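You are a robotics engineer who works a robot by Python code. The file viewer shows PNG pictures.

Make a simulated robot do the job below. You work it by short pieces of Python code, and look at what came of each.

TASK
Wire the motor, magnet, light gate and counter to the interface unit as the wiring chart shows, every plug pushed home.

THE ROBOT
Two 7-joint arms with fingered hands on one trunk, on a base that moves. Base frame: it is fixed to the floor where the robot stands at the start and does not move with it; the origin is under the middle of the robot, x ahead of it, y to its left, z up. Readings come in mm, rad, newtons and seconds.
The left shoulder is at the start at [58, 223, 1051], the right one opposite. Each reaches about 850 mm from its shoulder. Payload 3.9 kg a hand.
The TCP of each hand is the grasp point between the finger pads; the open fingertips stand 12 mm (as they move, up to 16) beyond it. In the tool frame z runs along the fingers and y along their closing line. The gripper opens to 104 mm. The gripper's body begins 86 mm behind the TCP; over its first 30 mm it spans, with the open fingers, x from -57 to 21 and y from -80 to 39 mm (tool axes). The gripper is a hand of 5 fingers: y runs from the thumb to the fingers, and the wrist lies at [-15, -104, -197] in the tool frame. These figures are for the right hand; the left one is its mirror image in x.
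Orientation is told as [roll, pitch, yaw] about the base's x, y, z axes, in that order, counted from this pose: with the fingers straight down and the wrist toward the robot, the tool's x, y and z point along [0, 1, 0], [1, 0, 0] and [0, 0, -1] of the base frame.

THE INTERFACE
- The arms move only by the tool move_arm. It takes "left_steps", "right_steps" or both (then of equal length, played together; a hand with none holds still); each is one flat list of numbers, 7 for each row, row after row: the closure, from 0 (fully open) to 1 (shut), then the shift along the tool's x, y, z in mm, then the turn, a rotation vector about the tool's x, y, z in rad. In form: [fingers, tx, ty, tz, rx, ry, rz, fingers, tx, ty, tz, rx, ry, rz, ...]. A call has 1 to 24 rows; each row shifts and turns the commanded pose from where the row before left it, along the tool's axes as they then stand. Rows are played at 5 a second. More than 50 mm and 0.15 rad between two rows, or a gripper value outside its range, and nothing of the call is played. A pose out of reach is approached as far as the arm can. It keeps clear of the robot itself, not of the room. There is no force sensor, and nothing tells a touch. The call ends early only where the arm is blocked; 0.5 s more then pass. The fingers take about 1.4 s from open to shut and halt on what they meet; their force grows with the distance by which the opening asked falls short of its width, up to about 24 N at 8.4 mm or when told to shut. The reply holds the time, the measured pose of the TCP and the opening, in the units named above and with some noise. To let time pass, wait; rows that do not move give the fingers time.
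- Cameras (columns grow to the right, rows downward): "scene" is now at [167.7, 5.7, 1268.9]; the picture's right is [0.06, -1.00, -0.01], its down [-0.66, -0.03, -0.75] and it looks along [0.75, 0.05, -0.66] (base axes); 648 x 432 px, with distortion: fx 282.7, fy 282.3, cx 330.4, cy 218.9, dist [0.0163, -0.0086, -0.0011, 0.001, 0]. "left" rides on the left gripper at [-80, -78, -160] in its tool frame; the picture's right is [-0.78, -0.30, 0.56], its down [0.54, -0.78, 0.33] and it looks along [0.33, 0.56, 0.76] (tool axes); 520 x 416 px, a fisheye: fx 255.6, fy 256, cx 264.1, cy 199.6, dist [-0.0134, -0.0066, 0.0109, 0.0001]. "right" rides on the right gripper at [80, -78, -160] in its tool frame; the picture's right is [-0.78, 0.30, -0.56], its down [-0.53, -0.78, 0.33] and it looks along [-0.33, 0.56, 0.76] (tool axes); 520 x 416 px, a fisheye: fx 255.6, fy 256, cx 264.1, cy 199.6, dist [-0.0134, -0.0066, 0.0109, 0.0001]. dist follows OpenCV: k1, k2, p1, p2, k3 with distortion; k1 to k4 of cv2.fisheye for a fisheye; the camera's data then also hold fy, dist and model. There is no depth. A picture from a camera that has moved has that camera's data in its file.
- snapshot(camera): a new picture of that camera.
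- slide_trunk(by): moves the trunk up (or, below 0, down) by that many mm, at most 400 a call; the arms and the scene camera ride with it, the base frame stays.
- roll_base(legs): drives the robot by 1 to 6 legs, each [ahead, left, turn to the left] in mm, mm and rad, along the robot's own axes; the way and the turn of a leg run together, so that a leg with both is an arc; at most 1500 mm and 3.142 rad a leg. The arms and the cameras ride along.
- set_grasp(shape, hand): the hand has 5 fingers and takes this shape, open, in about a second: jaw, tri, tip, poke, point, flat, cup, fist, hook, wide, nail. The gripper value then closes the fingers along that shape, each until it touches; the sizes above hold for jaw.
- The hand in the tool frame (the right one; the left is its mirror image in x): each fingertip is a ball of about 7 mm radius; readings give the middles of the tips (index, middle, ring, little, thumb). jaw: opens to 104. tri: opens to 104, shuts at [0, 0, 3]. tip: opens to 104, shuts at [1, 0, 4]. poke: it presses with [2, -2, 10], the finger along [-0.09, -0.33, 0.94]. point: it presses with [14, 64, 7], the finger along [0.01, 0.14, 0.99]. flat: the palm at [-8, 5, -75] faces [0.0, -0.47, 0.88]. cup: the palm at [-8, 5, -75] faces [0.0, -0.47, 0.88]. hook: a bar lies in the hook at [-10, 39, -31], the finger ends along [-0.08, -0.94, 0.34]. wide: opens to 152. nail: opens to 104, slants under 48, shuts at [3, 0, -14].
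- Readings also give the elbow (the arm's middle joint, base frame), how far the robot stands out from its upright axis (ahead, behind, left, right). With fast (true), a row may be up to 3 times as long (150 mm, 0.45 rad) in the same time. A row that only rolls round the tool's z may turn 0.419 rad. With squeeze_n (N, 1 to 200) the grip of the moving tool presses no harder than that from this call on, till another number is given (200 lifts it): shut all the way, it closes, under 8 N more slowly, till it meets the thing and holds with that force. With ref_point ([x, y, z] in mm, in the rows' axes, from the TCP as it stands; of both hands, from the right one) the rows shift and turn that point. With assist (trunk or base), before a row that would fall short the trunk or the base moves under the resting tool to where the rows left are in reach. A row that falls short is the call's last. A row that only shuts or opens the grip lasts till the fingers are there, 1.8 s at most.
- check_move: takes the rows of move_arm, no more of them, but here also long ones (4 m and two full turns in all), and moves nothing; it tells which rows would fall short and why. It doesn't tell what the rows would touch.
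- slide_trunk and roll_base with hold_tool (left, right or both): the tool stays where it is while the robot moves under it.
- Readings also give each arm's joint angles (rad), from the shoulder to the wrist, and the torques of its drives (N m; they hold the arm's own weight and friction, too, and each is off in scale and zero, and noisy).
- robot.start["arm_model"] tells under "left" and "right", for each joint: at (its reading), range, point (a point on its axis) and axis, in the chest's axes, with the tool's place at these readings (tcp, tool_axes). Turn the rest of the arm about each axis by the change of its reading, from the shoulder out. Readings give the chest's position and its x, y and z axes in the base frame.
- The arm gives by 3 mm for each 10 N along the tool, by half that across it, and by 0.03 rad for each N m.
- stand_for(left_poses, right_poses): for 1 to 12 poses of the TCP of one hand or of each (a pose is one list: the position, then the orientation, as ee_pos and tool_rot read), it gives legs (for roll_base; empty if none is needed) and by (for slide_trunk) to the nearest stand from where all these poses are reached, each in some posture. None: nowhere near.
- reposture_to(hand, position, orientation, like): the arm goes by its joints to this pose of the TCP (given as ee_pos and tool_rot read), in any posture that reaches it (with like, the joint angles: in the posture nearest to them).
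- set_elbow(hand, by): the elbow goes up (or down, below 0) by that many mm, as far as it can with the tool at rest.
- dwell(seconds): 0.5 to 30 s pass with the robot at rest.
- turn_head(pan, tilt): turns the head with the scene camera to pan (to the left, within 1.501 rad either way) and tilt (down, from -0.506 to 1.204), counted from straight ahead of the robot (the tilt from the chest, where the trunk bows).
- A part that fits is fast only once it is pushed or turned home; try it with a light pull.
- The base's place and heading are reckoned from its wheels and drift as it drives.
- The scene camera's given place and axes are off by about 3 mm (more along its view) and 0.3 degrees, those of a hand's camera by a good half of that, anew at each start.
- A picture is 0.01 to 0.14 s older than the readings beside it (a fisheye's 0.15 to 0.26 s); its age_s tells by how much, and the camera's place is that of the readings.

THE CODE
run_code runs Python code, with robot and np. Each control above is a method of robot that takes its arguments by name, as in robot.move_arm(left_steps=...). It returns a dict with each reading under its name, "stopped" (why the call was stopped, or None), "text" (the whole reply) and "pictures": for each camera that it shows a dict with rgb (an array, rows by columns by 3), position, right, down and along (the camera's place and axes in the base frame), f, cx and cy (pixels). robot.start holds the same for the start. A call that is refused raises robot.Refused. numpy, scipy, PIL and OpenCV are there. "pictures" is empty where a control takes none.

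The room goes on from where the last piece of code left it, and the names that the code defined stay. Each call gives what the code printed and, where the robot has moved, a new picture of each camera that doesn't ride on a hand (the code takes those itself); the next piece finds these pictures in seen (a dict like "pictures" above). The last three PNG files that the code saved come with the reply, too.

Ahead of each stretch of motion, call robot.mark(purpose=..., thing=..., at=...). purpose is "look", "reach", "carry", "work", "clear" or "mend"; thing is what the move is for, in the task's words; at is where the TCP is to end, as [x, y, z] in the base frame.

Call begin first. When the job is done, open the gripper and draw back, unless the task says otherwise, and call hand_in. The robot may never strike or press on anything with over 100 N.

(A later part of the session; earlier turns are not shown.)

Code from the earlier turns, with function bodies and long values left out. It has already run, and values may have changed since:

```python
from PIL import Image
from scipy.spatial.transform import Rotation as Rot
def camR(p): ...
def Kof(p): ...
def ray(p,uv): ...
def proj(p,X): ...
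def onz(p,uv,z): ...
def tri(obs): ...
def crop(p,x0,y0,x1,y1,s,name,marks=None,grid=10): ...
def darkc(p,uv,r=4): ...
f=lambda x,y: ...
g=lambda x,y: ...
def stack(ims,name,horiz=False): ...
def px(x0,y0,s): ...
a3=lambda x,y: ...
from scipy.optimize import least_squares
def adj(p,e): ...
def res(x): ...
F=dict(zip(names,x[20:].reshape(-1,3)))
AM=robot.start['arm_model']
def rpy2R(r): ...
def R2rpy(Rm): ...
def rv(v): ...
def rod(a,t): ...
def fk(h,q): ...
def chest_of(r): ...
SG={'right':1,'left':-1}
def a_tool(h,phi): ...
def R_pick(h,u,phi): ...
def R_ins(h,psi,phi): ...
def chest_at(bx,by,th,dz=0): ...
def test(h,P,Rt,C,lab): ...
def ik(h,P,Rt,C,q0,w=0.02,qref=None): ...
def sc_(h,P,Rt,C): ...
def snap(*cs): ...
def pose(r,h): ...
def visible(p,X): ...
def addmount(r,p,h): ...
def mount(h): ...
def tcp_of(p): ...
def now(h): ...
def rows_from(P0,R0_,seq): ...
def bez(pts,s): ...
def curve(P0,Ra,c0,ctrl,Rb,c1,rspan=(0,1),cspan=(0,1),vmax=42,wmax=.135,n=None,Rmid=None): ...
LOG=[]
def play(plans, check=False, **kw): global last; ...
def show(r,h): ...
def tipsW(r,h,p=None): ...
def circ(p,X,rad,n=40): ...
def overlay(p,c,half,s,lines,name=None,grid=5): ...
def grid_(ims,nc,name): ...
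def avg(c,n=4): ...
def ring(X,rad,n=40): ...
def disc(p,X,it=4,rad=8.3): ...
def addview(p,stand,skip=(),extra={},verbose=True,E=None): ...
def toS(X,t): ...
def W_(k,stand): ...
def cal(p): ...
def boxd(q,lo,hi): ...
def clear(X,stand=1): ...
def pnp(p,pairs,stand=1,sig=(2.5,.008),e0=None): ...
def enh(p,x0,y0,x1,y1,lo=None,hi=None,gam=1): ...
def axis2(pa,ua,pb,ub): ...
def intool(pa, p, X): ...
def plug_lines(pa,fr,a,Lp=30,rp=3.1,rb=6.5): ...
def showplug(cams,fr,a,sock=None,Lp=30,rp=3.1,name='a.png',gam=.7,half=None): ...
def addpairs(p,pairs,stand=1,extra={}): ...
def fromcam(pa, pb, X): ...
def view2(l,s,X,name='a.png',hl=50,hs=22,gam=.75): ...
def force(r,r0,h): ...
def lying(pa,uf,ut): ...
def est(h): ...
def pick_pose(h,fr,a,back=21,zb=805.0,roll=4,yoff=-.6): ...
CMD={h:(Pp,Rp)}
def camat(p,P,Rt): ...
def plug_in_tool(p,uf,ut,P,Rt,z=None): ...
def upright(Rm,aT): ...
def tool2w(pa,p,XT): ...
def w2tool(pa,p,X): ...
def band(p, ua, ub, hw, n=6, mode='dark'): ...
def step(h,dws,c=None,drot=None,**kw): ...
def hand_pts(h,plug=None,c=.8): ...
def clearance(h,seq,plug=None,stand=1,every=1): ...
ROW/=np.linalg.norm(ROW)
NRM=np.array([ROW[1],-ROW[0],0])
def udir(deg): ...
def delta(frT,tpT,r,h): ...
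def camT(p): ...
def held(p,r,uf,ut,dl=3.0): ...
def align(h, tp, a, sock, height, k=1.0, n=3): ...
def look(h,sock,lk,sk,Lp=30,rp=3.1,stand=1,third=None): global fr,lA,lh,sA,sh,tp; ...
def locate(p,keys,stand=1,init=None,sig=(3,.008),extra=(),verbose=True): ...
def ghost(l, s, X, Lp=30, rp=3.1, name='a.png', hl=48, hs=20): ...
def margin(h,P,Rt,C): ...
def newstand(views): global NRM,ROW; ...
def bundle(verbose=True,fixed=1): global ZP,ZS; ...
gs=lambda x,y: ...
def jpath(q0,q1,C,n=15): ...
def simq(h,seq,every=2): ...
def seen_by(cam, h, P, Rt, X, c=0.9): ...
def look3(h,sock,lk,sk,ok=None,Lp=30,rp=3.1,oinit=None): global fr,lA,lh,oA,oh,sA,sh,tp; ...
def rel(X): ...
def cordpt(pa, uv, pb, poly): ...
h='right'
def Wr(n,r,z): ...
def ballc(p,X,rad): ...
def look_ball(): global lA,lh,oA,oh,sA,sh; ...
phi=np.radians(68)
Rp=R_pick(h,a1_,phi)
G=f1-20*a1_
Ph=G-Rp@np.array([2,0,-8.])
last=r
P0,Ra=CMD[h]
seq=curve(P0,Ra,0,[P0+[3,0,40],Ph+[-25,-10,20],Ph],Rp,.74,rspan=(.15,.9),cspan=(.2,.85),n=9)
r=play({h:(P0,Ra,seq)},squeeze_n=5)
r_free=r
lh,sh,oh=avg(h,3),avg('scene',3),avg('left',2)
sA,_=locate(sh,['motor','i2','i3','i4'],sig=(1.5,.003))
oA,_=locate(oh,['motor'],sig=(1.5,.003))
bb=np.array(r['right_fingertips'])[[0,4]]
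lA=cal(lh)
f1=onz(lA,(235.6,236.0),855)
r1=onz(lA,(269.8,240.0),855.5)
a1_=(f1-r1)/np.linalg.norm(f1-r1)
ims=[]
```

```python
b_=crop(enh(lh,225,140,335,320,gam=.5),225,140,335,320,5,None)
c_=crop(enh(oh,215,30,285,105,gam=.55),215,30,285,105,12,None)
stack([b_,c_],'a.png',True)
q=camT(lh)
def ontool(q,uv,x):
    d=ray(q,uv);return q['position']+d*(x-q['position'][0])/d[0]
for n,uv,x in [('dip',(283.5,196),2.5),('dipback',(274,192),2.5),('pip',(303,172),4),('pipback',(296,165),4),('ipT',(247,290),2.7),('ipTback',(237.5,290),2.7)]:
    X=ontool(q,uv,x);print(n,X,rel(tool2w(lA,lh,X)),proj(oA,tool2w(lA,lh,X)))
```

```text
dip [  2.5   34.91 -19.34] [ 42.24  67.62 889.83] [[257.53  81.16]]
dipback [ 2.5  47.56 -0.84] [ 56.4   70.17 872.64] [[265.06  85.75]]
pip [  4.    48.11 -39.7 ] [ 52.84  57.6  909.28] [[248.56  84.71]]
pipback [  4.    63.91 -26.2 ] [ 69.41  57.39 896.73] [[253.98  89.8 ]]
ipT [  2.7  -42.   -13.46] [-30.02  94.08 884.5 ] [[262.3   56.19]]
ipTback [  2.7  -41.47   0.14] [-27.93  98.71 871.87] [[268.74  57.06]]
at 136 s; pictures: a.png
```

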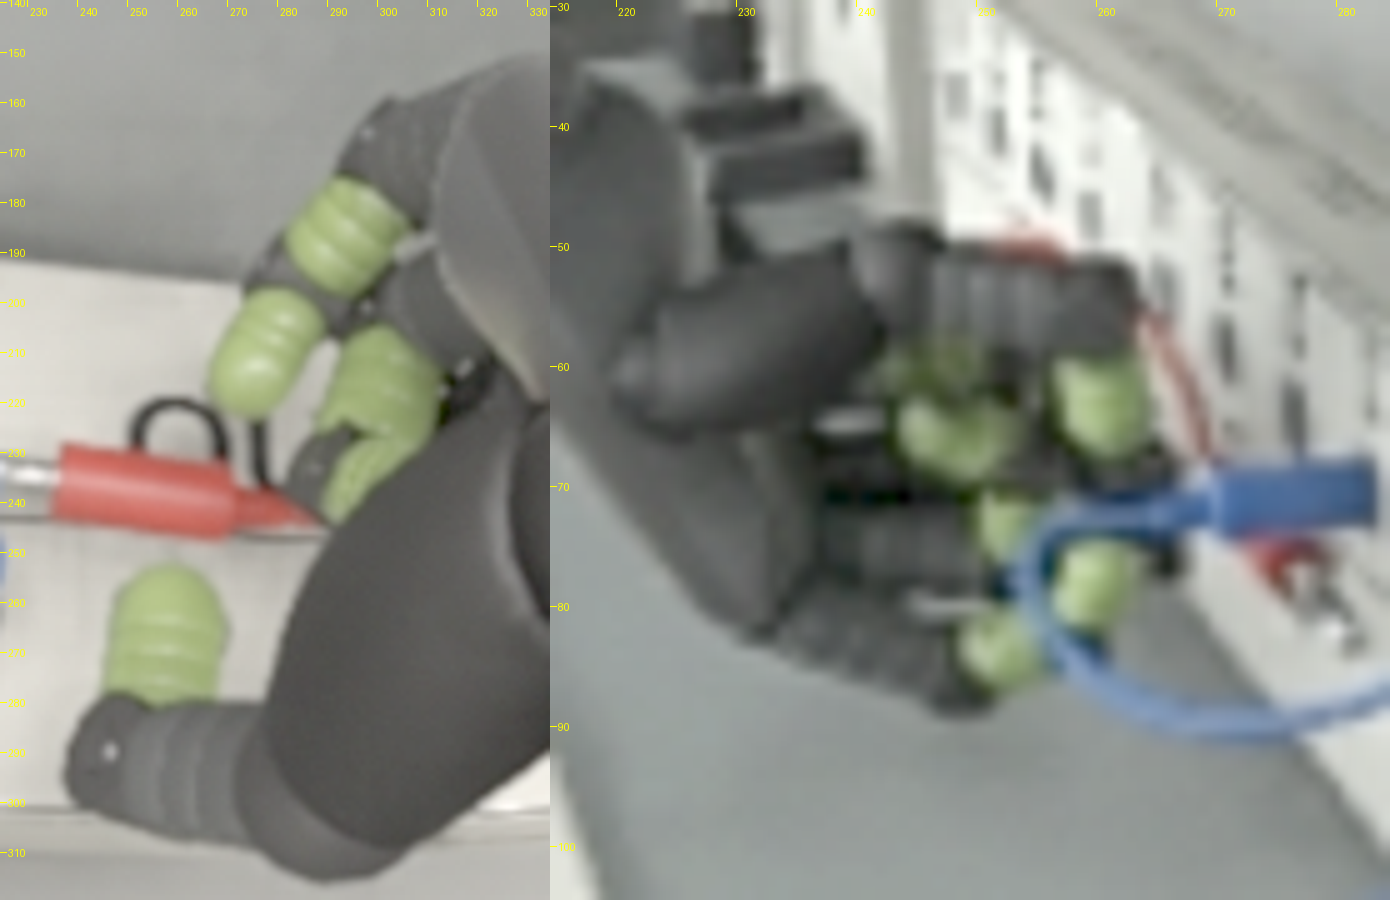

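```python
fr=Wr(20.3,100.3,855.9);a=np.cos(np.radians(3))*ROW+np.sin(np.radians(3))*NRM
ah=np.cos(np.radians(9))*ROW+np.sin(np.radians(9))*NRM
Rp=R_pick(h,ah,phi)
bm=np.array([2.5,-.25,-14.7])
G=fr-20*a-3*NRM;G[2]=861.5
Pm,Rm_=est(h);off=CMD[h][0]-Pm;print('off',off)
Pg=G-Rp@bm
for n,x,rad in [('pip',[4,49,-40],9.5),('dip',[2.5,35,-19],8),('ipT',[2.7,-42,-15],10),('pipM',[-11,38,-30],9),('pipR',[-28,34,-36],9),('pipL',[-45,28,-45],9)]:
    print(n,rel(Pg+Rp@np.array(x,float)).round(1),rad)
P0,Ra=CMD[h]
seq=curve(P0,Ra,.74,[Pg+[0,0,20],Pg],Rp,.74,rspan=(0,.6),n=5)
robot.mark(purpose='reach',thing='red plug',at=[float(x) for x in Pg+[0,0,-5]])
r=play({h:(P0,Ra,seq)});CMD[h]=seq[-1][:2];show(r,h);print(force(r,r_free,h)[0],pose(r,h)[0]-CMD[h][0])
def look_tips(hs=(55,26,22),others=True):
    global lh,sh,oh,lA,sA,oA,bb
    o='left' if h=='right' else 'right'
    snap(h);lh=avg(h,3);lA=cal(lh);cams=[lA]
    if others:
        sh,oh=avg('scene',3),avg(o,2);sA=cal(sh);oA=cal(oh);cams+=[sA,oA]
    bb=np.array(last[h+'_fingertips'])[[0,4]];ims=[]
    for p,hf in zip(cams,hs):
        c=proj(p,tool2w(lA,lh,bb.mean(0)))[0]
        if not(hf<c[0]<p['rgb'].shape[1]-hf and hf<c[1]<p['rgb'].shape[0]-hf): continue
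        ims.append(overlay(enh(p,int(c[0])-hf,int(c[1])-hf,int(c[0])+hf,int(c[1])+hf,gam=.6),c,hf,int(900/2/hf),[(ballc(p,tool2w(lA,lh,b),7),(0,255,255)) for b in bb]))
    stack(ims[:2],'a.png',True)
    if len(ims)>2: ims[2].save('b.png')
look_tips()
```

```text
off [-1.02 -0.16  1.09]
pip [ 63.6  64.6 885.5] 9.5
dip [ 50.8  73.2 865.5] 8
ipT [-25.   86.9 861.9] 10
pipM [ 51.2  56.3 870.6] 9
pipR [ 44.4  39.2 869.8] 9
pipL [ 35.5  21.2 871.8] 9
t 137.3 right pos [812.2, 124.9, 846.8] rot [0.384, -0.001, -0.1] w 26.9 tips [2.3, 20.7, -14.2] [2.7, -21.2, -15.3] 
 q [1.3, 0.782, -1.068, 1.829, 0.771, -1.311, 1.429] tau [14.32, 2.79, 6.36, 1.27, -0.82, 0.5, 0.05] el [572.7, -219.5, 953.2] chest [205.9, 140.1, 1057.4]
[ 1.8   0.7  -0.51] [-1.47 -0.69 -0.13]
at 137 s; pictures: scene, a.png, b.png
```

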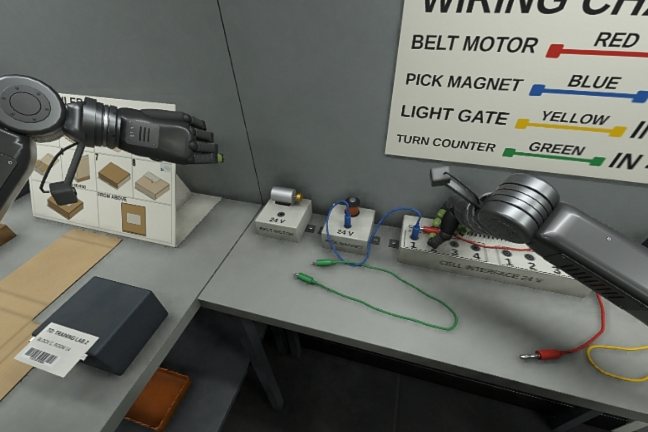

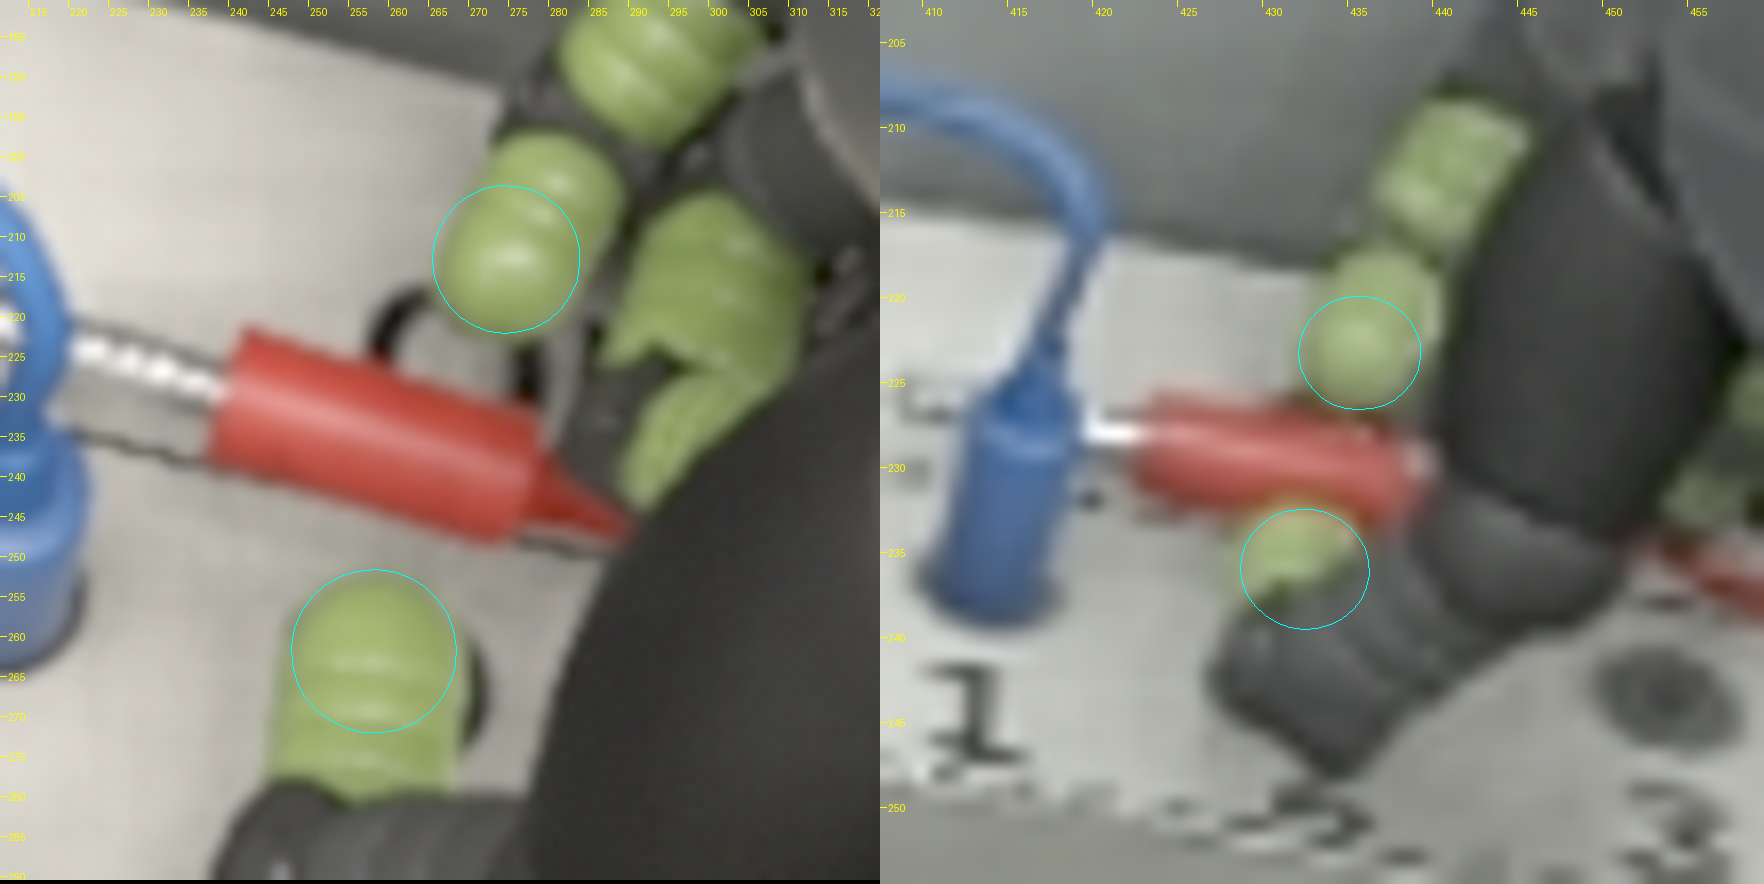

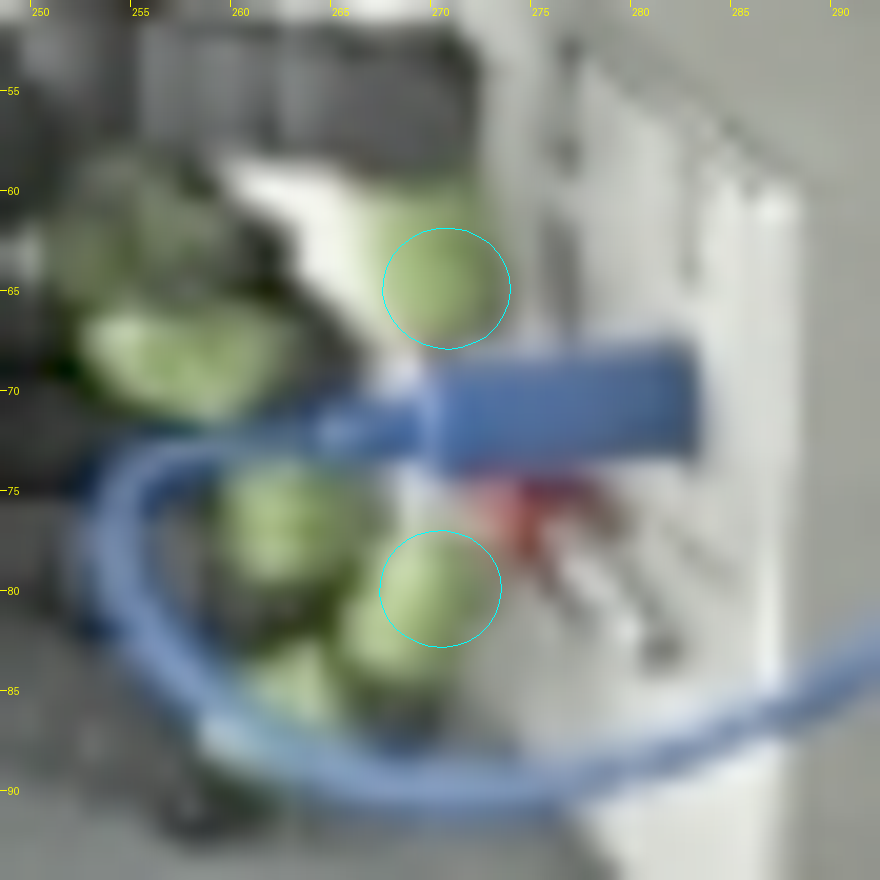

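```python
robot.mark(purpose='reach',thing='red plug',at=[float(x) for x in CMD[h][0]+[0,0,-6]])
r=step(h,[[-.5,0,-3.5],[0,0,-2.5],[0,0,0]],c=[.74,.74,1],squeeze_n=5)
print(r['right_fingertips'])
look_tips()
```

```text
moved [ 2.1 -0.7 -6. ] asked [-0.5  0.  -6. ] lag [ 1.13 -1.39 -0.13] F [ 0.47  0.62 -0.61]
t 139.1 right pos [814.3, 124.2, 840.8] rot [0.384, -0.001, -0.1] w 10.5 tips [4.5, 10.7, -13.4] [3.4, -14.3, -16.5] 
 q [1.288, 0.78, -1.072, 1.827, 0.761, -1.302, 1.433] tau [13.61, 2.78, 6.16, 1.74, -0.59, 0.41, 0.1] el [574.2, -222.4, 953.9] chest [206.1, 140.1, 1057.4]
[[4.5, 10.7, -13.4], [-8.8, -3.6, -50.0], [-25.6, -8.4, -58.0], [-36.7, -8.2, -64.4], [3.4, -14.3, -16.5]]
at 139 s; pictures: scene, a.png, b.png
```

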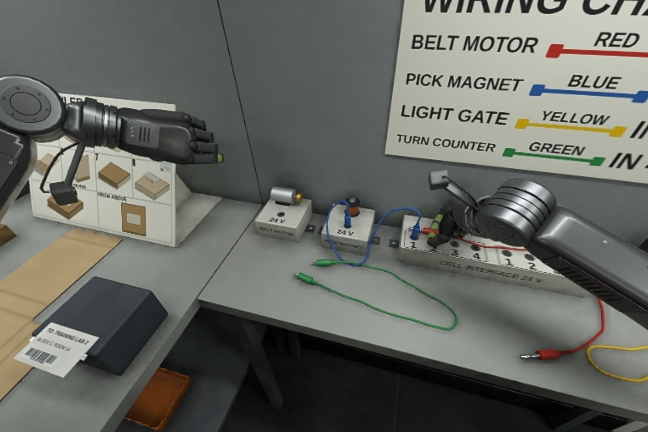

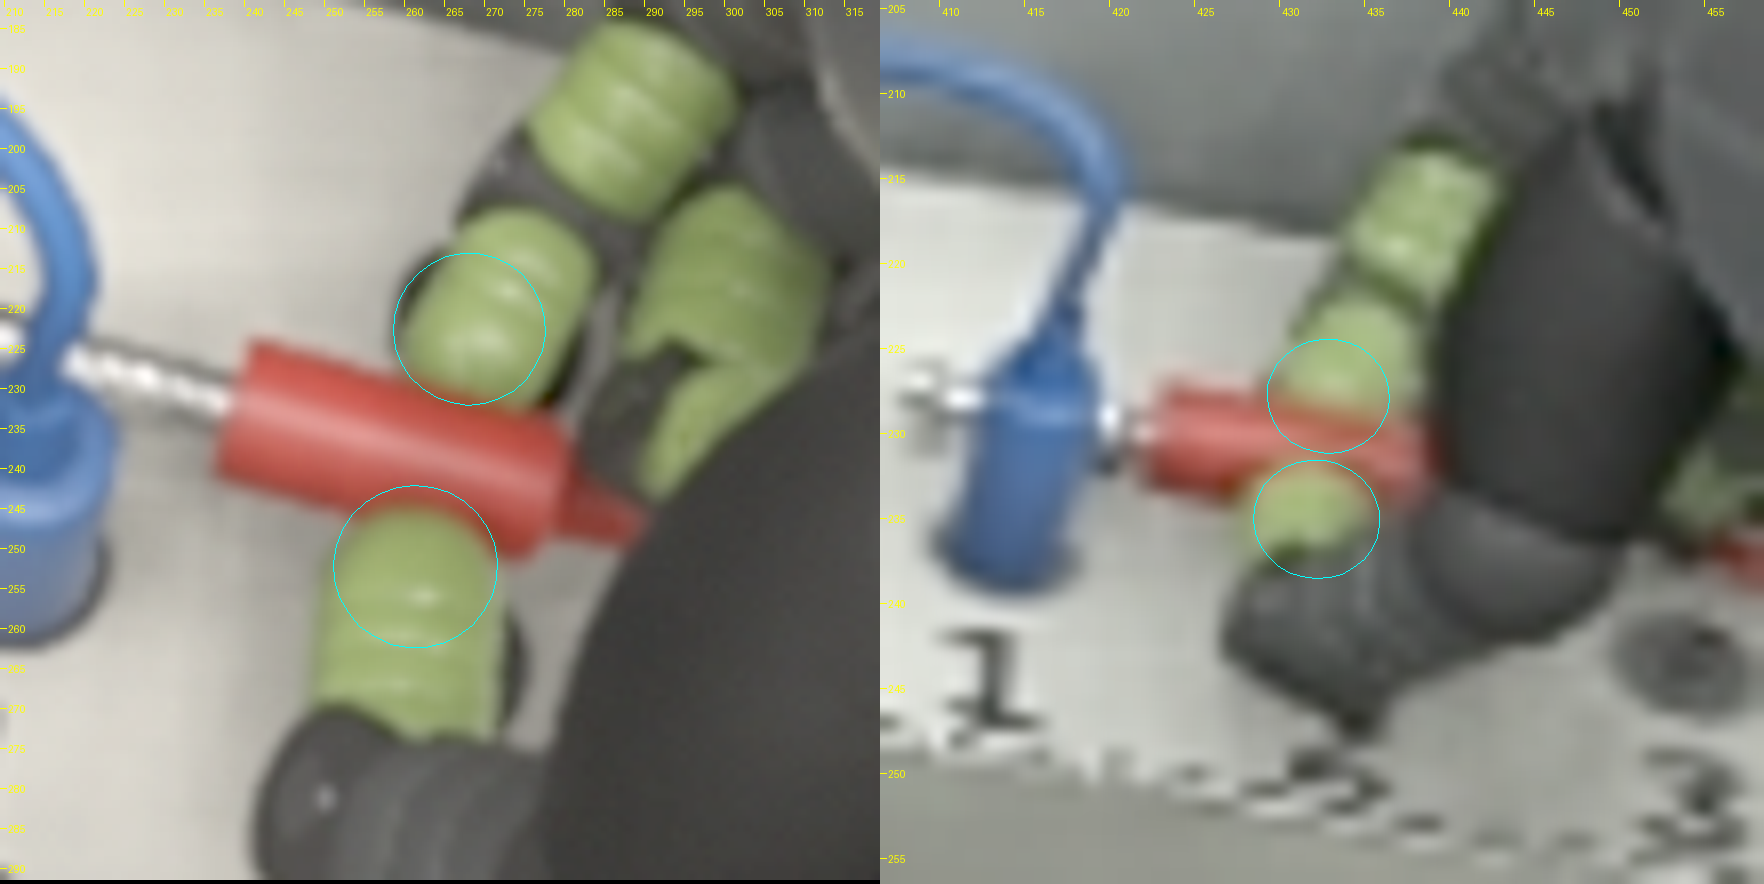

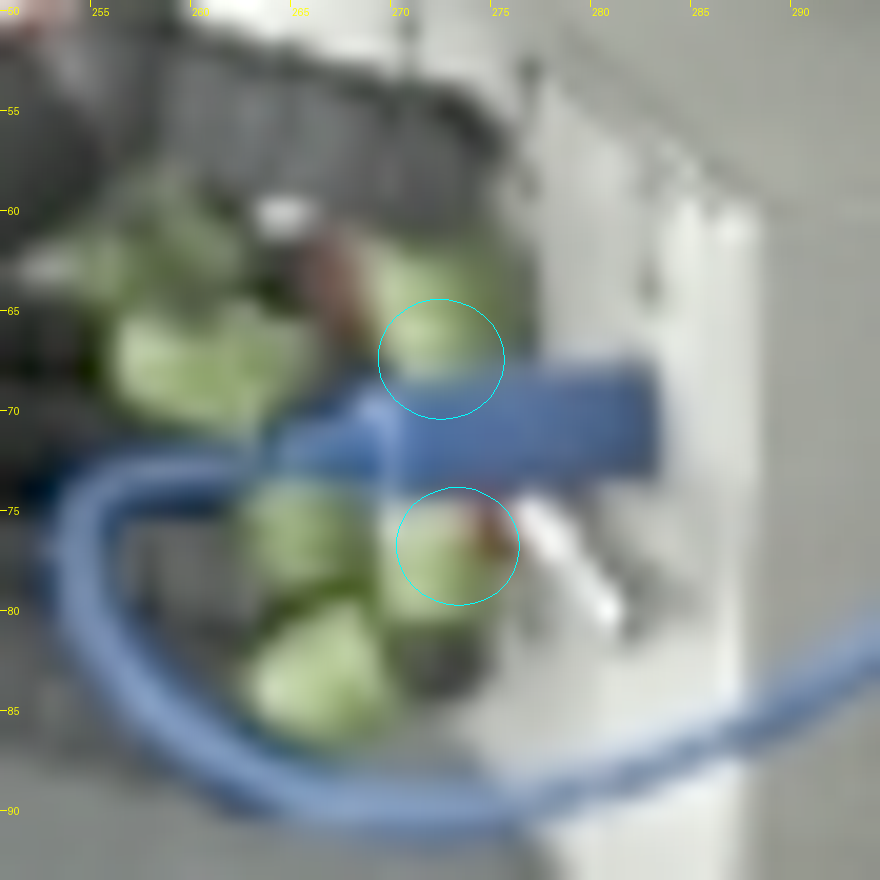

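```python
def hand_pts(h,plug=None,c=.8):
    s=SG[h];k=np.clip((1-c-.1)/.35,0,1)
    pts=[('cam',[80*s,-82,-172],30),('wrist',[-15*s,-104,-197],50),('palm',[-15*s,-45,-110],45),('mcpI',[8*s,25,-72],16),('mcpL',[-44*s,15,-80],15),('pipI',[4*s,44+10*k,-38],10),('dipI',[2.5*s,27+17*k,-18],8),('tipI',[3*s,12+18*k,-14],7.5),('tipT',[3*s,-14-17*k,-15.5],8.3),('ipT',[3*s,-35-17*k,-15],10),('mcpT',[0,-48,-50],15),('dipM',[-11*s,7,-31],9),('dipR',[-27*s,5,-37],9),('dipL',[-42*s,0,-45],9),('pipM',[-11*s,38,-30],9),('pipR',[-28*s,34,-36],9),('pipL',[-45*s,28,-45],9)]
    if plug is not None: pts.append(('pin',plug,3))
    return pts
frT,tpT=held(lh,last,(238.6,232.7),(205,225),dl=0);print(frT,tpT,np.linalg.norm(tpT-frT))
aT=(tpT-frT)/np.linalg.norm(tpT-frT);tpT=frT+30*aT;print(aT,np.degrees(np.arccos(aT[2])))
Ri=upright(R_ins(h,np.radians(30),phi),aT)
Pi=F['o3']+[0,0,14]-Ri@tpT;print(Pi)
P0,Ra=CMD[h]
up=[(P0+d,Ra,1) for d in [np.array([0,0,7.]),[0,0,15]-4*ROW,[0,0,24]-12*ROW]]
P1=up[-1][0]
seq=up+curve(P1,Ra,1,[P1+[-8,-25,30],Pi+[-5,-8,25],Pi],Ri,1,rspan=(0.05,.9),wmax=.125)
print(len(seq));clearance(h,seq,tpT,every=2);simq(h,seq,4)
print(play({h:(P0,Ra,seq)},check=True))
```

```text
[21.03 -6.25 -8.05] [ 43.05 -10.57   0.85] 24.142448422851423
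[ 0.91 -0.18  0.37] 68.37216952412231
[810.91  90.71 908.39]
25
0 [813. 126. 848.] 1 [(-1.8, 'pipL', 'fins'), (3.7, 'pipI', 'wall'), (5.5, 'ipT', 'iface')]
2 [814. 114. 865.] 1 [(2.2, 'pin', 'plugo1'), (3.7, 'pipI', 'wall'), (5.8, 'pipL', 'fins')]
4 [812. 106. 875.] 1.0 [(-4.8, 'pin', 'plugo1'), (8.9, 'pipI', 'wall'), (15.2, 'pipM', 'wall')]
6 [810. 101. 882.] 1.0 [(1.5, 'pin', 'plugo1'), (16.6, 'pipI', 'wall'), (19.1, 'pipM', 'wall')]
8 [809.  97. 890.] 1.0 [(11.3, 'pin', 'plugo1'), (24.5, 'pipR', 'wall'), (24.8, 'pipM', 'wall')]
10 [808.  94. 897.] 1.0 [(21.6, 'pin', 'plugo1'), (29.5, 'pipR', 'wall'), (29.8, 'pipL', 'wall')]
12 [808.  91. 903.] 1.0 [(31.0, 'pin', 'plugo1'), (34.7, 'pipL', 'wall'), (36.2, 'pipR', 'wall')]
14 [807.  89. 909.] 1.0 [(31.8, 'pin', 'iface'), (41.4, 'pipL', 'wall'), (42.4, 'ipT', 'iface')]
16 [807.  88. 913.] 1.0 [(28.9, 'pin', 'iface'), (40.2, 'ipT', 'fins'), (49.1, 'tipT', 'fins')]
18 [808.  87. 916.] 1.0 [(25.5, 'pin', 'iface'), (36.7, 'ipT', 'fins'), (47.9, 'tipT', 'fins')]
20 [808.  88. 916.] 1.0 [(21.9, 'pin', 'iface'), (33.4, 'ipT', 'fins'), (45.9, 'tipT', 'fins')]
22 [809.  88. 915.] 1.0 [(18.0, 'pin', 'iface'), (30.5, 'ipT', 'fins'), (42.8, 'tipT', 'fins')]
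24 [811.  91. 908.] 1.0 [(10.6, 'pin', 'iface'), (23.7, 'ipT', 'fins'), (36.4, 'tipT', 'fins')]
0 [ 1.3   0.78 -1.07  1.82  0.77 -1.31  1.43] 0.0 [ 574. -218.  956.]
4 [ 1.33  0.85 -1.06  1.89  0.77 -1.27  1.31] 0.0 [ 565. -239.  969.]
8 [ 1.31  0.97 -1.11  2.01  0.63 -1.03  1.03] 0.0 [ 544. -271.  977.]
12 [ 1.3   1.09 -1.17  2.06  0.52 -0.7   0.73] 0.0 [ 521. -299.  988.]
16 [ 1.38  1.19 -1.33  2.02  0.53 -0.32  0.34] 0.0 [ 504. -318. 1007.]
20 [ 1.81  1.2  -1.87  1.91  0.45  0.11  0.11] 0.0 [ 507. -320. 1055.]
24 [ 1.88  1.16 -1.99  1.79  0.25  0.37  0.04] 0.0 [ 517. -311. 1065.]
every row is in reach
right fingertips at the last pose, as now bent (base frame): [[794.0, 91.0, 911.0], [778.0, 61.0, 934.0], [780.0, 54.0, 951.0], [780.0, 52.0, 963.0], [804.0, 70.0, 909.0]]
at 139 s; pictures: scene
```

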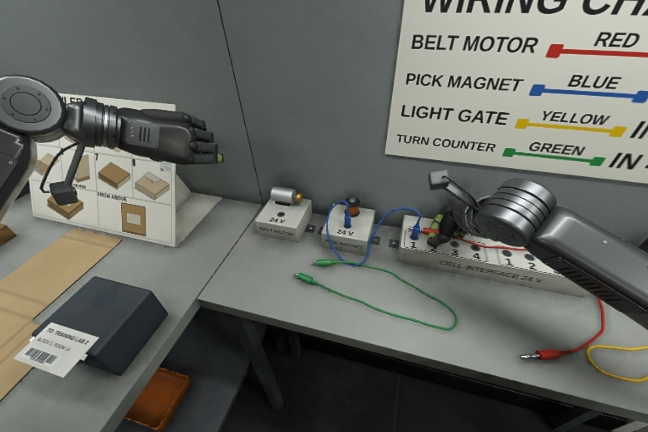

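```python
print(AM['right']['range'])
C=chest_of(last)
def ik_el(h,P,Rt,C,q0,elz,wq=.003):
    m=AM[h];lo,hi=m['range'].T;Pc=C[1].T@(np.array(P,float)-C[0]);Rc=C[1].T@Rt
    def fr_(q):
        p,Rm,pts,ax=fk(h,q);el=C[0]+C[1]@pts[3]
        return np.r_[(p-Pc)/300,Rot.from_matrix(Rm@Rc.T).as_rotvec(),(el[2]-elz)/3000,wq*(q-q0)]
    q=least_squares(fr_,np.clip(q0,lo+.02,hi-.02),bounds=(lo+.01,hi-.01),max_nfev=80).x
    p,Rm,pts,ax=fk(h,q);return q,np.linalg.norm(Pc-p),C[0]+C[1]@pts[3]
for ps_ in (-25,-10,5,20,35):
    Ri=upright(R_ins(h,np.radians(ps_),phi),aT);Pi=F['o3']+[0,0,0]-Ri@tpT
    for q0 in (np.array([1.29,1.13,-1.05,1.85,2.2,-0.73,-2.0]),np.array([1.29,1.13,-1.05,1.85,-.5,0.73,.7])):
        q,e,el=ik_el(h,Pi,Ri,C,q0,985);print(ps_,q,round(e,1),el.round(0))
for r_ in LOG[-14:]: print(r_['time'],r_['right_joint angles'],r_['right_elbow'])
```

```text
[[-1.15  2.97]
 [-0.4   2.57]
 [-2.57  2.57]
 [ 0.03  2.51]
 [-2.86  2.86]
 [-2.01  2.01]
 [-3.    3.  ]]
-25 [ 1.41  0.92 -1.5   2.15 -0.09 -1.2   0.37] 0.0 [ 559. -255.  984.]
-25 [ 1.41  0.92 -1.51  2.15 -0.09 -1.2   0.37] 0.0 [ 559. -255.  985.]
-10 [ 1.32  1.07 -1.39  2.14 -0.06 -0.78  0.27] 0.0 [ 527. -293.  983.]
-10 [ 1.33  1.07 -1.41  2.14 -0.06 -0.78  0.27] 0.0 [ 527. -293.  985.]
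5 [ 1.22  1.15 -1.25  2.05  0.16 -0.35  0.  ] 0.0 [ 503. -314.  982.]
5 [ 1.25  1.16 -1.29  2.05  0.13 -0.35  0.04] 0.0 [ 504. -314.  986.]
20 [ 1.21  1.18 -1.21  1.91  2.04 -0.17 -1.9 ] 0.0 [ 497. -319.  985.]
20 [ 1.21  1.18 -1.22  1.91 -1.1   0.16  1.24] 0.0 [ 497. -319.  986.]
35 [ 1.24  1.13 -1.21  1.71  2.66 -0.54 -2.56] 0.0 [ 508. -310.  984.]
35 [ 1.25  1.13 -1.21  1.71 -0.48  0.54  0.58] 0.0 [ 508. -310.  985.]
82.9 [1.869, 0.846, -0.918, 2.019, -1.777, 1.934, -2.115] [435.5, -658.0, 1090.8]
85.2 [1.864, 0.848, -0.918, 2.023, -1.777, 1.93, -2.115] [430.6, -658.3, 1092.4]
96.3 [1.14, 1.707, -1.25, 2.089, 1.395, -0.408, 0.962] [365.8, -388.7, 1069.2]
97.6 [1.105, 1.689, -1.288, 2.07, 1.328, -0.346, 0.995] [373.8, -386.1, 1064.0]
98.8 [1.105, 1.689, -1.29, 2.072, 1.319, -0.344, 1.002] [372.5, -386.7, 1067.0]
103.9 [1.293, 1.131, -1.049, 1.848, 1.887, -0.73, -1.716] [510.6, -308.1, 994.2]
108.9 [1.3, 0.934, -1.018, 1.929, 0.883, -1.19, 1.241] [550.9, -261.0, 972.5]
110.2 [1.262, 0.927, -1.028, 1.901, 0.843, -1.147, 1.241] [548.2, -262.0, 966.3]
112.0 [1.206, 0.997, -1.012, 2.094, 0.794, -1.208, 1.36] [533.1, -280.9, 964.0]
125.8 [1.213, 1.04, -1.012, 1.981, 0.866, -1.101, 1.244] [524.5, -288.7, 969.8]
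127.3 [1.173, 1.082, -1.002, 2.142, 0.812, -1.162, 1.358] [511.7, -301.7, 971.8]
135.9 [1.333, 0.735, -1.049, 1.878, 0.709, -1.506, 1.599] [581.4, -204.9, 961.7]
137.3 [1.3, 0.782, -1.068, 1.829, 0.771, -1.311, 1.429] [572.7, -219.5, 953.2]
139.1 [1.288, 0.78, -1.072, 1.827, 0.761, -1.302, 1.433] [574.2, -222.4, 953.9]
at 139 s; pictures: none, as the robot has not moved
```

```python
for ps_ in (-20,-10,-5,0,5):
    Ri=upright(R_ins(h,np.radians(ps_),phi),aT);Pi=F['o3']+[0,0,4]-Ri@tpT
    print(ps_,seen_by(sA['position'],h,Pi,Ri,F['o3']),seen_by(sA['position'],h,Pi,Ri,F['o3']+[0,0,15]),seen_by(oA['position'],h,Pi,Ri,F['o3']+[0,0,15]));clearance(h,[(Pi-[0,0,34],Ri,1),(Pi-[0,0,34],Ri,.74)])
Ri=upright(R_ins(h,np.radians(-5),phi),aT);Pi=F['o3']+[0,0,14]-Ri@tpT
P0,Ra=CMD[h]
up=[(P0+d,Ra,1) for d in [np.array([0,0,7.]),[0,0,15]-4*ROW,[0,0,25]-15*ROW,[0,0,35]-29*ROW]]
P1=up[-1][0]
seq=up+curve(P1,Ra,1,[P1+[-2,-22,25],Pi+[0,-8,22],Pi],Ri,1,rspan=(0.0,.92),wmax=.13)
print(len(seq));clearance(h,seq,tpT,every=1);simq(h,seq,4)
print(play({h:(P0,Ra,seq)},check=True))
```

```text
-20 (-15.5, 'back') (-23.2, 'back') (30.0, 'ppI')
0 [815.  78. 864.] 1 [(3.4, 'ipT', 'iface'), (9.1, 'tipT', 'iface'), (9.2, 'cam', 'table')]
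1 [815.  78. 864.] 0.74 [(2.0, 'ipT', 'iface'), (7.4, 'pipI', 'plugo1'), (7.7, 'tipT', 'iface')]
-10 (-10.0, 'back') (-13.7, 'back') (29.7, 'pipI')
0 [815.  81. 864.] 1 [(3.4, 'ipT', 'iface'), (9.1, 'tipT', 'iface'), (9.2, 'cam', 'table')]
1 [815.  81. 864.] 0.74 [(2.0, 'ipT', 'iface'), (7.7, 'tipT', 'iface'), (8.4, 'pipI', 'plugo1')]
-5 (-4.3, 'back') (-7.3, 'back') (29.0, 'pipI')
0 [815.  82. 864.] 1 [(3.4, 'ipT', 'iface'), (9.1, 'tipT', 'iface'), (9.2, 'cam', 'table')]
1 [815.  82. 864.] 0.74 [(2.0, 'ipT', 'iface'), (7.7, 'tipT', 'iface'), (9.2, 'cam', 'table')]
0 (1.8, 'back') (-2.9, 'mcpI') (28.8, 'pipI')
0 [815.  83. 864.] 1 [(3.4, 'ipT', 'iface'), (9.1, 'tipT', 'iface'), (9.2, 'cam', 'table')]
1 [815.  83. 864.] 0.74 [(2.0, 'ipT', 'iface'), (7.7, 'tipT', 'iface'), (9.2, 'cam', 'table')]
5 (0.8, 'mcpI') (-7.3, 'mcpI') (28.7, 'tipI')
0 [814.  85. 864.] 1 [(3.4, 'ipT', 'iface'), (9.1, 'tipT', 'iface'), (9.2, 'cam', 'table')]
1 [814.  85. 864.] 0.74 [(2.0, 'ipT', 'iface'), (7.7, 'tipT', 'iface'), (9.2, 'cam', 'table')]
22
0 [813. 126. 848.] 1 [(-1.8, 'pipL', 'fins'), (3.7, 'pipI', 'wall'), (5.5, 'ipT', 'iface')]
1 [813. 122. 856.] 1 [(-2.4, 'pipL', 'fins'), (2.9, 'pin', 'plugo1'), (3.7, 'pipI', 'wall')]
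2 [814. 111. 866.] 1 [(2.2, 'pin', 'plugo1'), (3.7, 'pipI', 'wall'), (6.8, 'pipL', 'fins')]
3 [815.  97. 876.] 1 [(3.7, 'pipI', 'wall'), (6.7, 'pin', 'plugo1'), (12.3, 'pipM', 'wall')]
4 [815.  95. 878.] 1.0 [(4.6, 'pipI', 'wall'), (7.0, 'pin', 'plugo1'), (12.5, 'pipM', 'wall')]
5 [814.  92. 882.] 1.0 [(7.0, 'pipI', 'wall'), (9.5, 'pin', 'plugo1'), (13.3, 'pipM', 'wall')]
6 [814.  89. 886.] 1.0 [(10.0, 'pipI', 'wall'), (12.7, 'pin', 'plugo1'), (14.6, 'pipM', 'wall')]
7 [814.  86. 891.] 1.0 [(13.4, 'pipI', 'wall'), (16.1, 'pin', 'plugo1'), (16.4, 'pipM', 'wall')]
8 [814.  84. 895.] 1.0 [(17.4, 'pipI', 'wall'), (18.6, 'pipM', 'wall'), (19.7, 'pin', 'plugo1')]
9 [814.  82. 899.] 1.0 [(21.3, 'pipM', 'wall'), (21.7, 'pipI', 'wall'), (22.4, 'pipR', 'wall')]
10 [814.  81. 902.] 1.0 [(24.4, 'pipM', 'wall'), (24.7, 'pipR', 'wall'), (26.4, 'pipI', 'wall')]
11 [814.  79. 906.] 1.0 [(27.5, 'pipR', 'wall'), (27.8, 'pipM', 'wall'), (30.2, 'pipL', 'wall')]
12 [814.  78. 909.] 1.0 [(30.7, 'pipR', 'wall'), (31.6, 'pipM', 'wall'), (33.0, 'pipL', 'wall')]
13 [814.  78. 911.] 1.0 [(32.5, 'pin', 'iface'), (34.4, 'pipR', 'wall'), (35.6, 'pipM', 'wall')]
14 [814.  77. 913.] 1.0 [(30.5, 'pin', 'iface'), (38.4, 'pipR', 'wall'), (39.8, 'pipM', 'wall')]
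15 [814.  77. 915.] 1.0 [(28.4, 'pin', 'iface'), (42.8, 'pipR', 'wall'), (44.3, 'pipM', 'wall')]
16 [814.  78. 916.] 1.0 [(26.0, 'pin', 'iface'), (46.0, 'ipT', 'fins'), (47.4, 'pipR', 'wall')]
17 [815.  78. 916.] 1.0 [(23.5, 'pin', 'iface'), (44.6, 'ipT', 'fins'), (48.0, 'tipT', 'fins')]
18 [815.  79. 916.] 1.0 [(20.7, 'pin', 'iface'), (42.8, 'ipT', 'fins'), (46.1, 'pipI', 'plugo1')]
19 [815.  79. 914.] 1.0 [(17.7, 'pin', 'iface'), (40.1, 'pipI', 'plugo1'), (40.7, 'ipT', 'fins')]
20 [815.  80. 913.] 1.0 [(15.5, 'pin', 'iface'), (35.8, 'pipI', 'plugo1'), (39.0, 'ipT', 'fins')]
21 [815.  82. 908.] 1.0 [(10.6, 'pin', 'iface'), (30.3, 'pipI', 'plugo1'), (35.5, 'ipT', 'fins')]
0 [ 1.3   0.78 -1.07  1.82  0.77 -1.31  1.43] 0.0 [ 574. -218.  956.]
4 [ 1.34  0.86 -1.04  1.86  0.84 -1.32  1.34] 0.0 [ 566. -240.  973.]
8 [ 1.39  0.91 -1.13  1.98  0.65 -1.26  1.06] 0.0 [ 561. -253.  986.]
12 [ 1.41  0.97 -1.23  2.09  0.45 -1.13  0.77] 0.0 [ 551. -269.  994.]
16 [ 1.41  1.05 -1.33  2.14  0.24 -0.92  0.49] 0.0 [ 535. -288.  999.]
20 [ 1.4   1.12 -1.42  2.14  0.04 -0.66  0.24] 0.0 [ 520. -304. 1002.]
21 [ 1.39  1.11 -1.43  2.13  0.01 -0.65  0.23] 0.0 [ 520. -303.  999.]
every row is in reach
right fingertips at the last pose, as now bent (base frame): [[801.0, 93.0, 911.0], [771.0, 77.0, 934.0], [769.0, 70.0, 951.0], [767.0, 68.0, 963.0], [798.0, 69.0, 909.0]]
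at 139 s; pictures: scene
```

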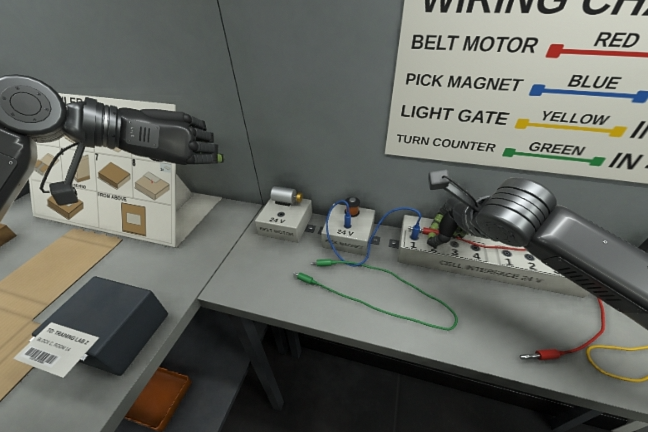

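```python
robot.mark(purpose='carry',thing='red plug to OUT 3',at=[float(x) for x in Pi])
r=play({h:(P0,Ra,up)});CMD[h]=up[-1][:2];show(r,h)
look_tips((70,30,24))
```

```text
t 140.4 right pos [814.4, 96.1, 875.5] rot [0.386, -0.001, -0.099] w 8.5 tips [3.2, 11.2, -13.3] [2.5, -14.0, -15.2] 
 q [1.326, 0.853, -1.016, 1.859, 0.853, -1.335, 1.374] tau [14.02, 2.7, 6.58, 1.39, -0.65, 0.33, 0.09] el [564.7, -242.6, 971.0] chest [206.1, 140.0, 1057.4]
at 140 s; pictures: scene, a.png, b.png
```

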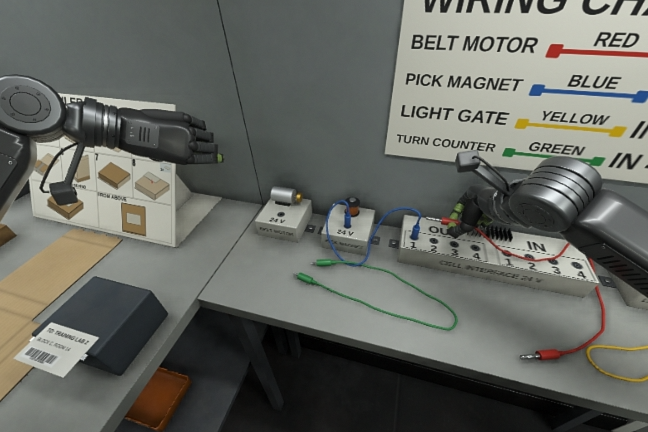

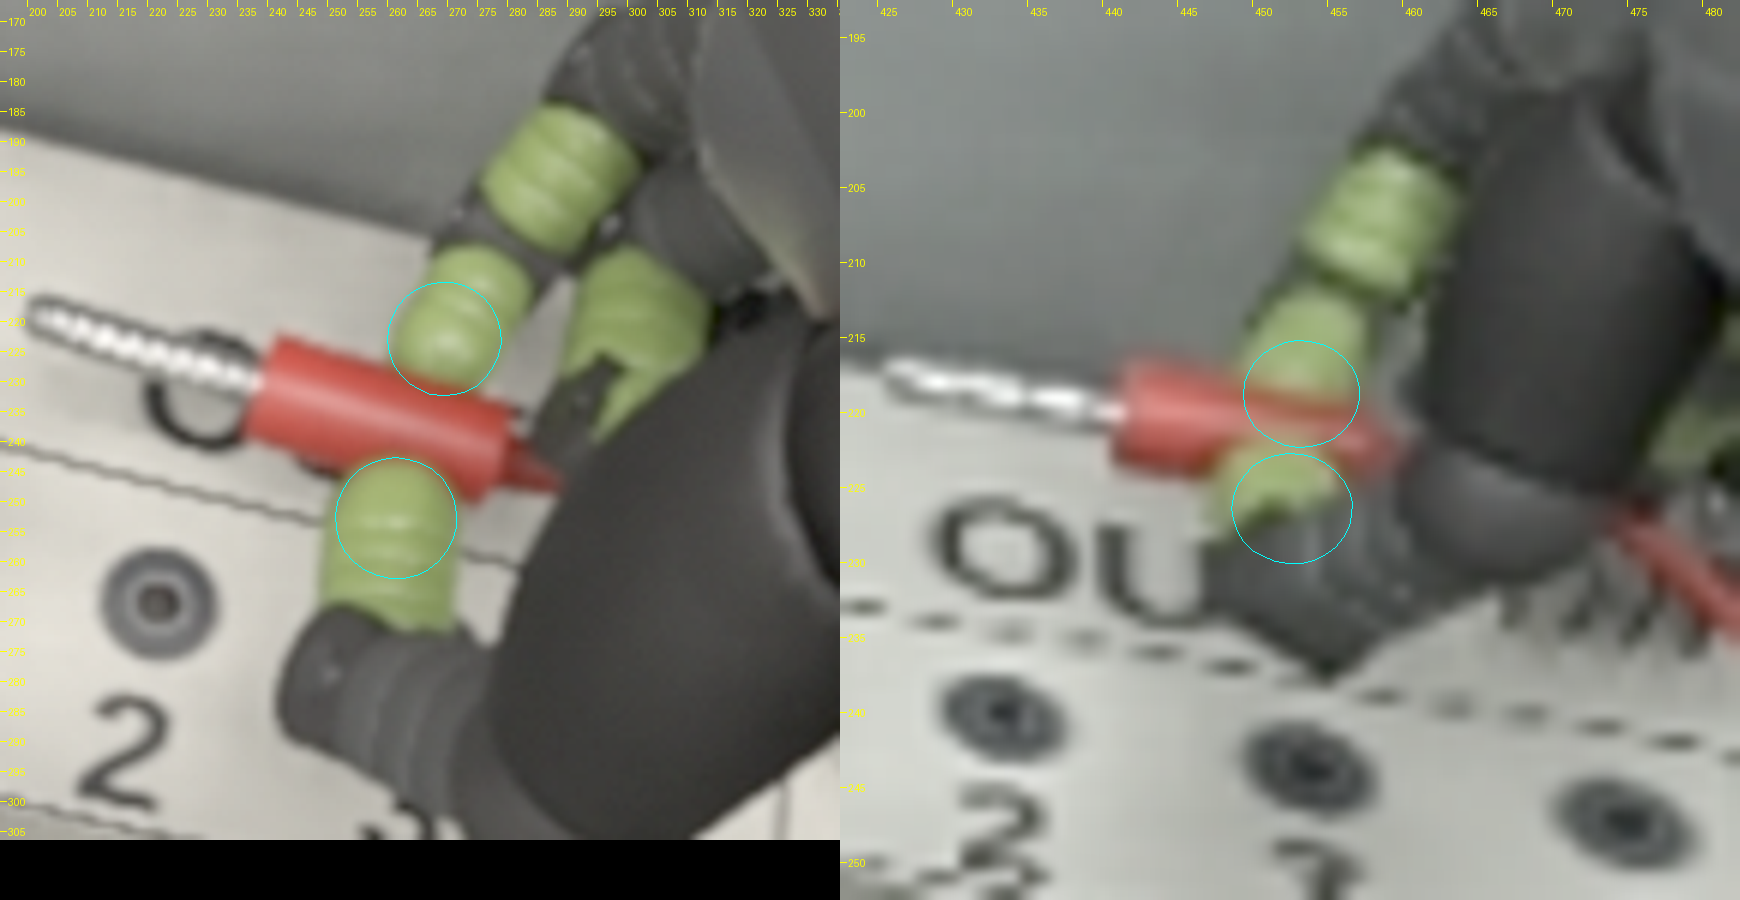

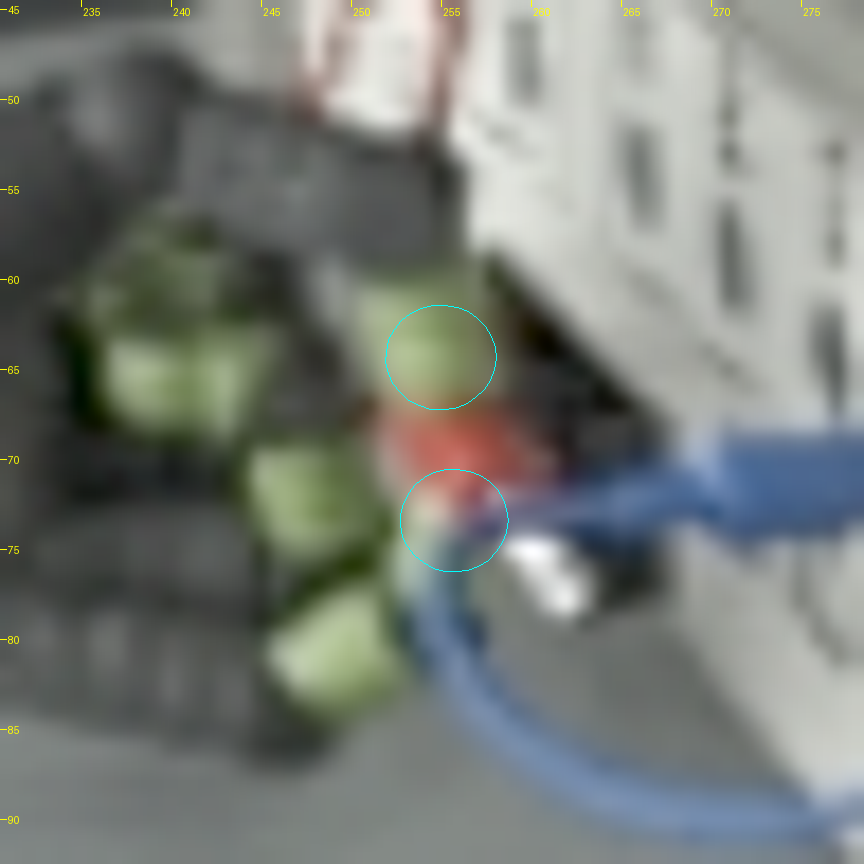

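```python
lA,_=locate(lh,['o2']);sA,_=locate(sh,['motor','o2','o3','o4','i1','i2'],sig=(1.5,.003));oA,_=locate(oh,['motor'],sig=(1.5,.003))
tp,e1=tri([(lA,(200.3,218.3)),(sA,(425.2,217.2)),(oA,(262.3,78.3))]);fr,e2=tri([(lA,(238.8,230.6)),(sA,(441.3,220.0))])
print(rel(tp),e1,rel(fr),e2,np.linalg.norm(tp-fr))
frT,tpT=w2tool(lA,lh,fr),w2tool(lA,lh,tp);aT=(tpT-frT)/np.linalg.norm(tpT-frT);print(frT,tpT,aT,np.degrees(np.arccos(aT[2])),delta(frT,tpT,last,h))
```

```text
right d [-1.29 -1.7   0.2   2.33 -1.71  0.85] {'o2': [-0.0, -0.0]}
scene d [ 0.11  0.02 -0.16 -0.02 -0.09 -0.11] {'motor': [-0.0, -0.0], 'o2': [-0.1, -0.1], 'o3': [0.0, 0.0], 'o4': [0.2, 0.2], 'i1': [-0.1, -0.1]}
left d [-0.26  1.06  0.25 -1.24 -0.46  0.39] {'motor': [-0.0, 0.0]}
[ 19.24 102.16 888.58] [array([-0.6, -0.2]), array([ 0.3, -0.2]), array([ 0.2, -0.1])] [ 16.65  72.59 889.55] [array([0.3, 0.2]), array([-0.1, -0.1])] 29.694989176337238
[20.69 -4.07 -6.61] [47.75 -6.14  5.44] [ 0.91 -0.07  0.41] 66.0614672881195 (array([-1.  ,  0.45]), array([19.72, 19.37]))
at 140 s; pictures: none, as the robot has not moved
```

```python
tpT=frT+30*aT
Ri=upright(R_ins(h,np.radians(0),phi),aT);Pi=F['o3']+[0,0,12]-Ri@tpT
P0,Ra=CMD[h]
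seq=curve(P0,Ra,1,[P0+[-2,-22,25],Pi+[0,-8,22],Pi],Ri,1,rspan=(0.0,.92),wmax=.13)
clearance(h,seq,tpT,every=4)
robot.mark(purpose='carry',thing='red plug to OUT 3',at=[float(x) for x in Pi])
r=play({h:(P0,Ra,seq)});CMD[h]=seq[-1][:2];show(r,h);r_free=r
look3(h,F['o3'],['o2','o3','o4','i1','i2'],['motor','o2','o3','o4','i1','i2','i3','i4'],['motor'])
Image.fromarray(lh['rgb']).resize((1040,832),Image.BICUBIC).save('c.png')
```

```text
0 [815.  95. 878.] 1.0 [(4.5, 'pipI', 'wall'), (9.9, 'pin', 'plugo1'), (12.4, 'pipM', 'wall')]
4 [814.  85. 893.] 1.0 [(16.3, 'pipI', 'wall'), (17.5, 'pipM', 'wall'), (18.4, 'pin', 'plugo1')]
8 [814.  79. 906.] 1.0 [(28.0, 'pipR', 'wall'), (29.1, 'pipL', 'wall'), (29.9, 'pipM', 'wall')]
12 [814.  78. 913.] 1.0 [(25.7, 'pin', 'iface'), (44.1, 'pipL', 'wall'), (44.1, 'pipR', 'wall')]
16 [814.  81. 912.] 1.0 [(15.6, 'pin', 'iface'), (35.1, 'pipI', 'plugo1'), (40.2, 'ipT', 'fins')]
18 [814.  83. 906.] 1.0 [(8.6, 'pin', 'iface'), (26.8, 'pipI', 'plugo1'), (35.1, 'ipT', 'fins')]
t 144.8 right pos [814.1, 82.7, 905.0] rot [-1.151, -0.062, 1.568] w 8.5 tips [3.2, 11.2, -13.3] [2.5, -14.0, -15.2] 
 q [1.464, 1.133, -1.447, 2.114, 0.307, -0.576, -0.065] tau [12.13, 1.61, 6.54, 1.0, -0.49, 0.23, 0.14] el [518.4, -305.5, 1012.2] chest [205.3, 139.9, 1057.4]
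right d [-0.21 -0.26 -0.63  4.59  2.31  2.97] {'o2': [0.0, 0.0], 'o3': [-0.0, -0.1], 'o4': [-0.0, 0.2], 'i1': [0.0, -0.1], 'i2': [-0.0, 0.0]}
scene d [-0.09 -0.    0.28  0.06 -0.19  0.26] {'motor': [0.0, -0.0], 'o2': [-0.0, 0.0]}
left d [ 0.09  1.2   0.11 -1.32  0.05  0.51] {'motor': [0.0, 0.0]}
tip [-0.81  0.29 10.4 ] front [-0.76  0.39 40.4 ]
at 148 s; pictures: scene, a.png, b.png, c.png
```

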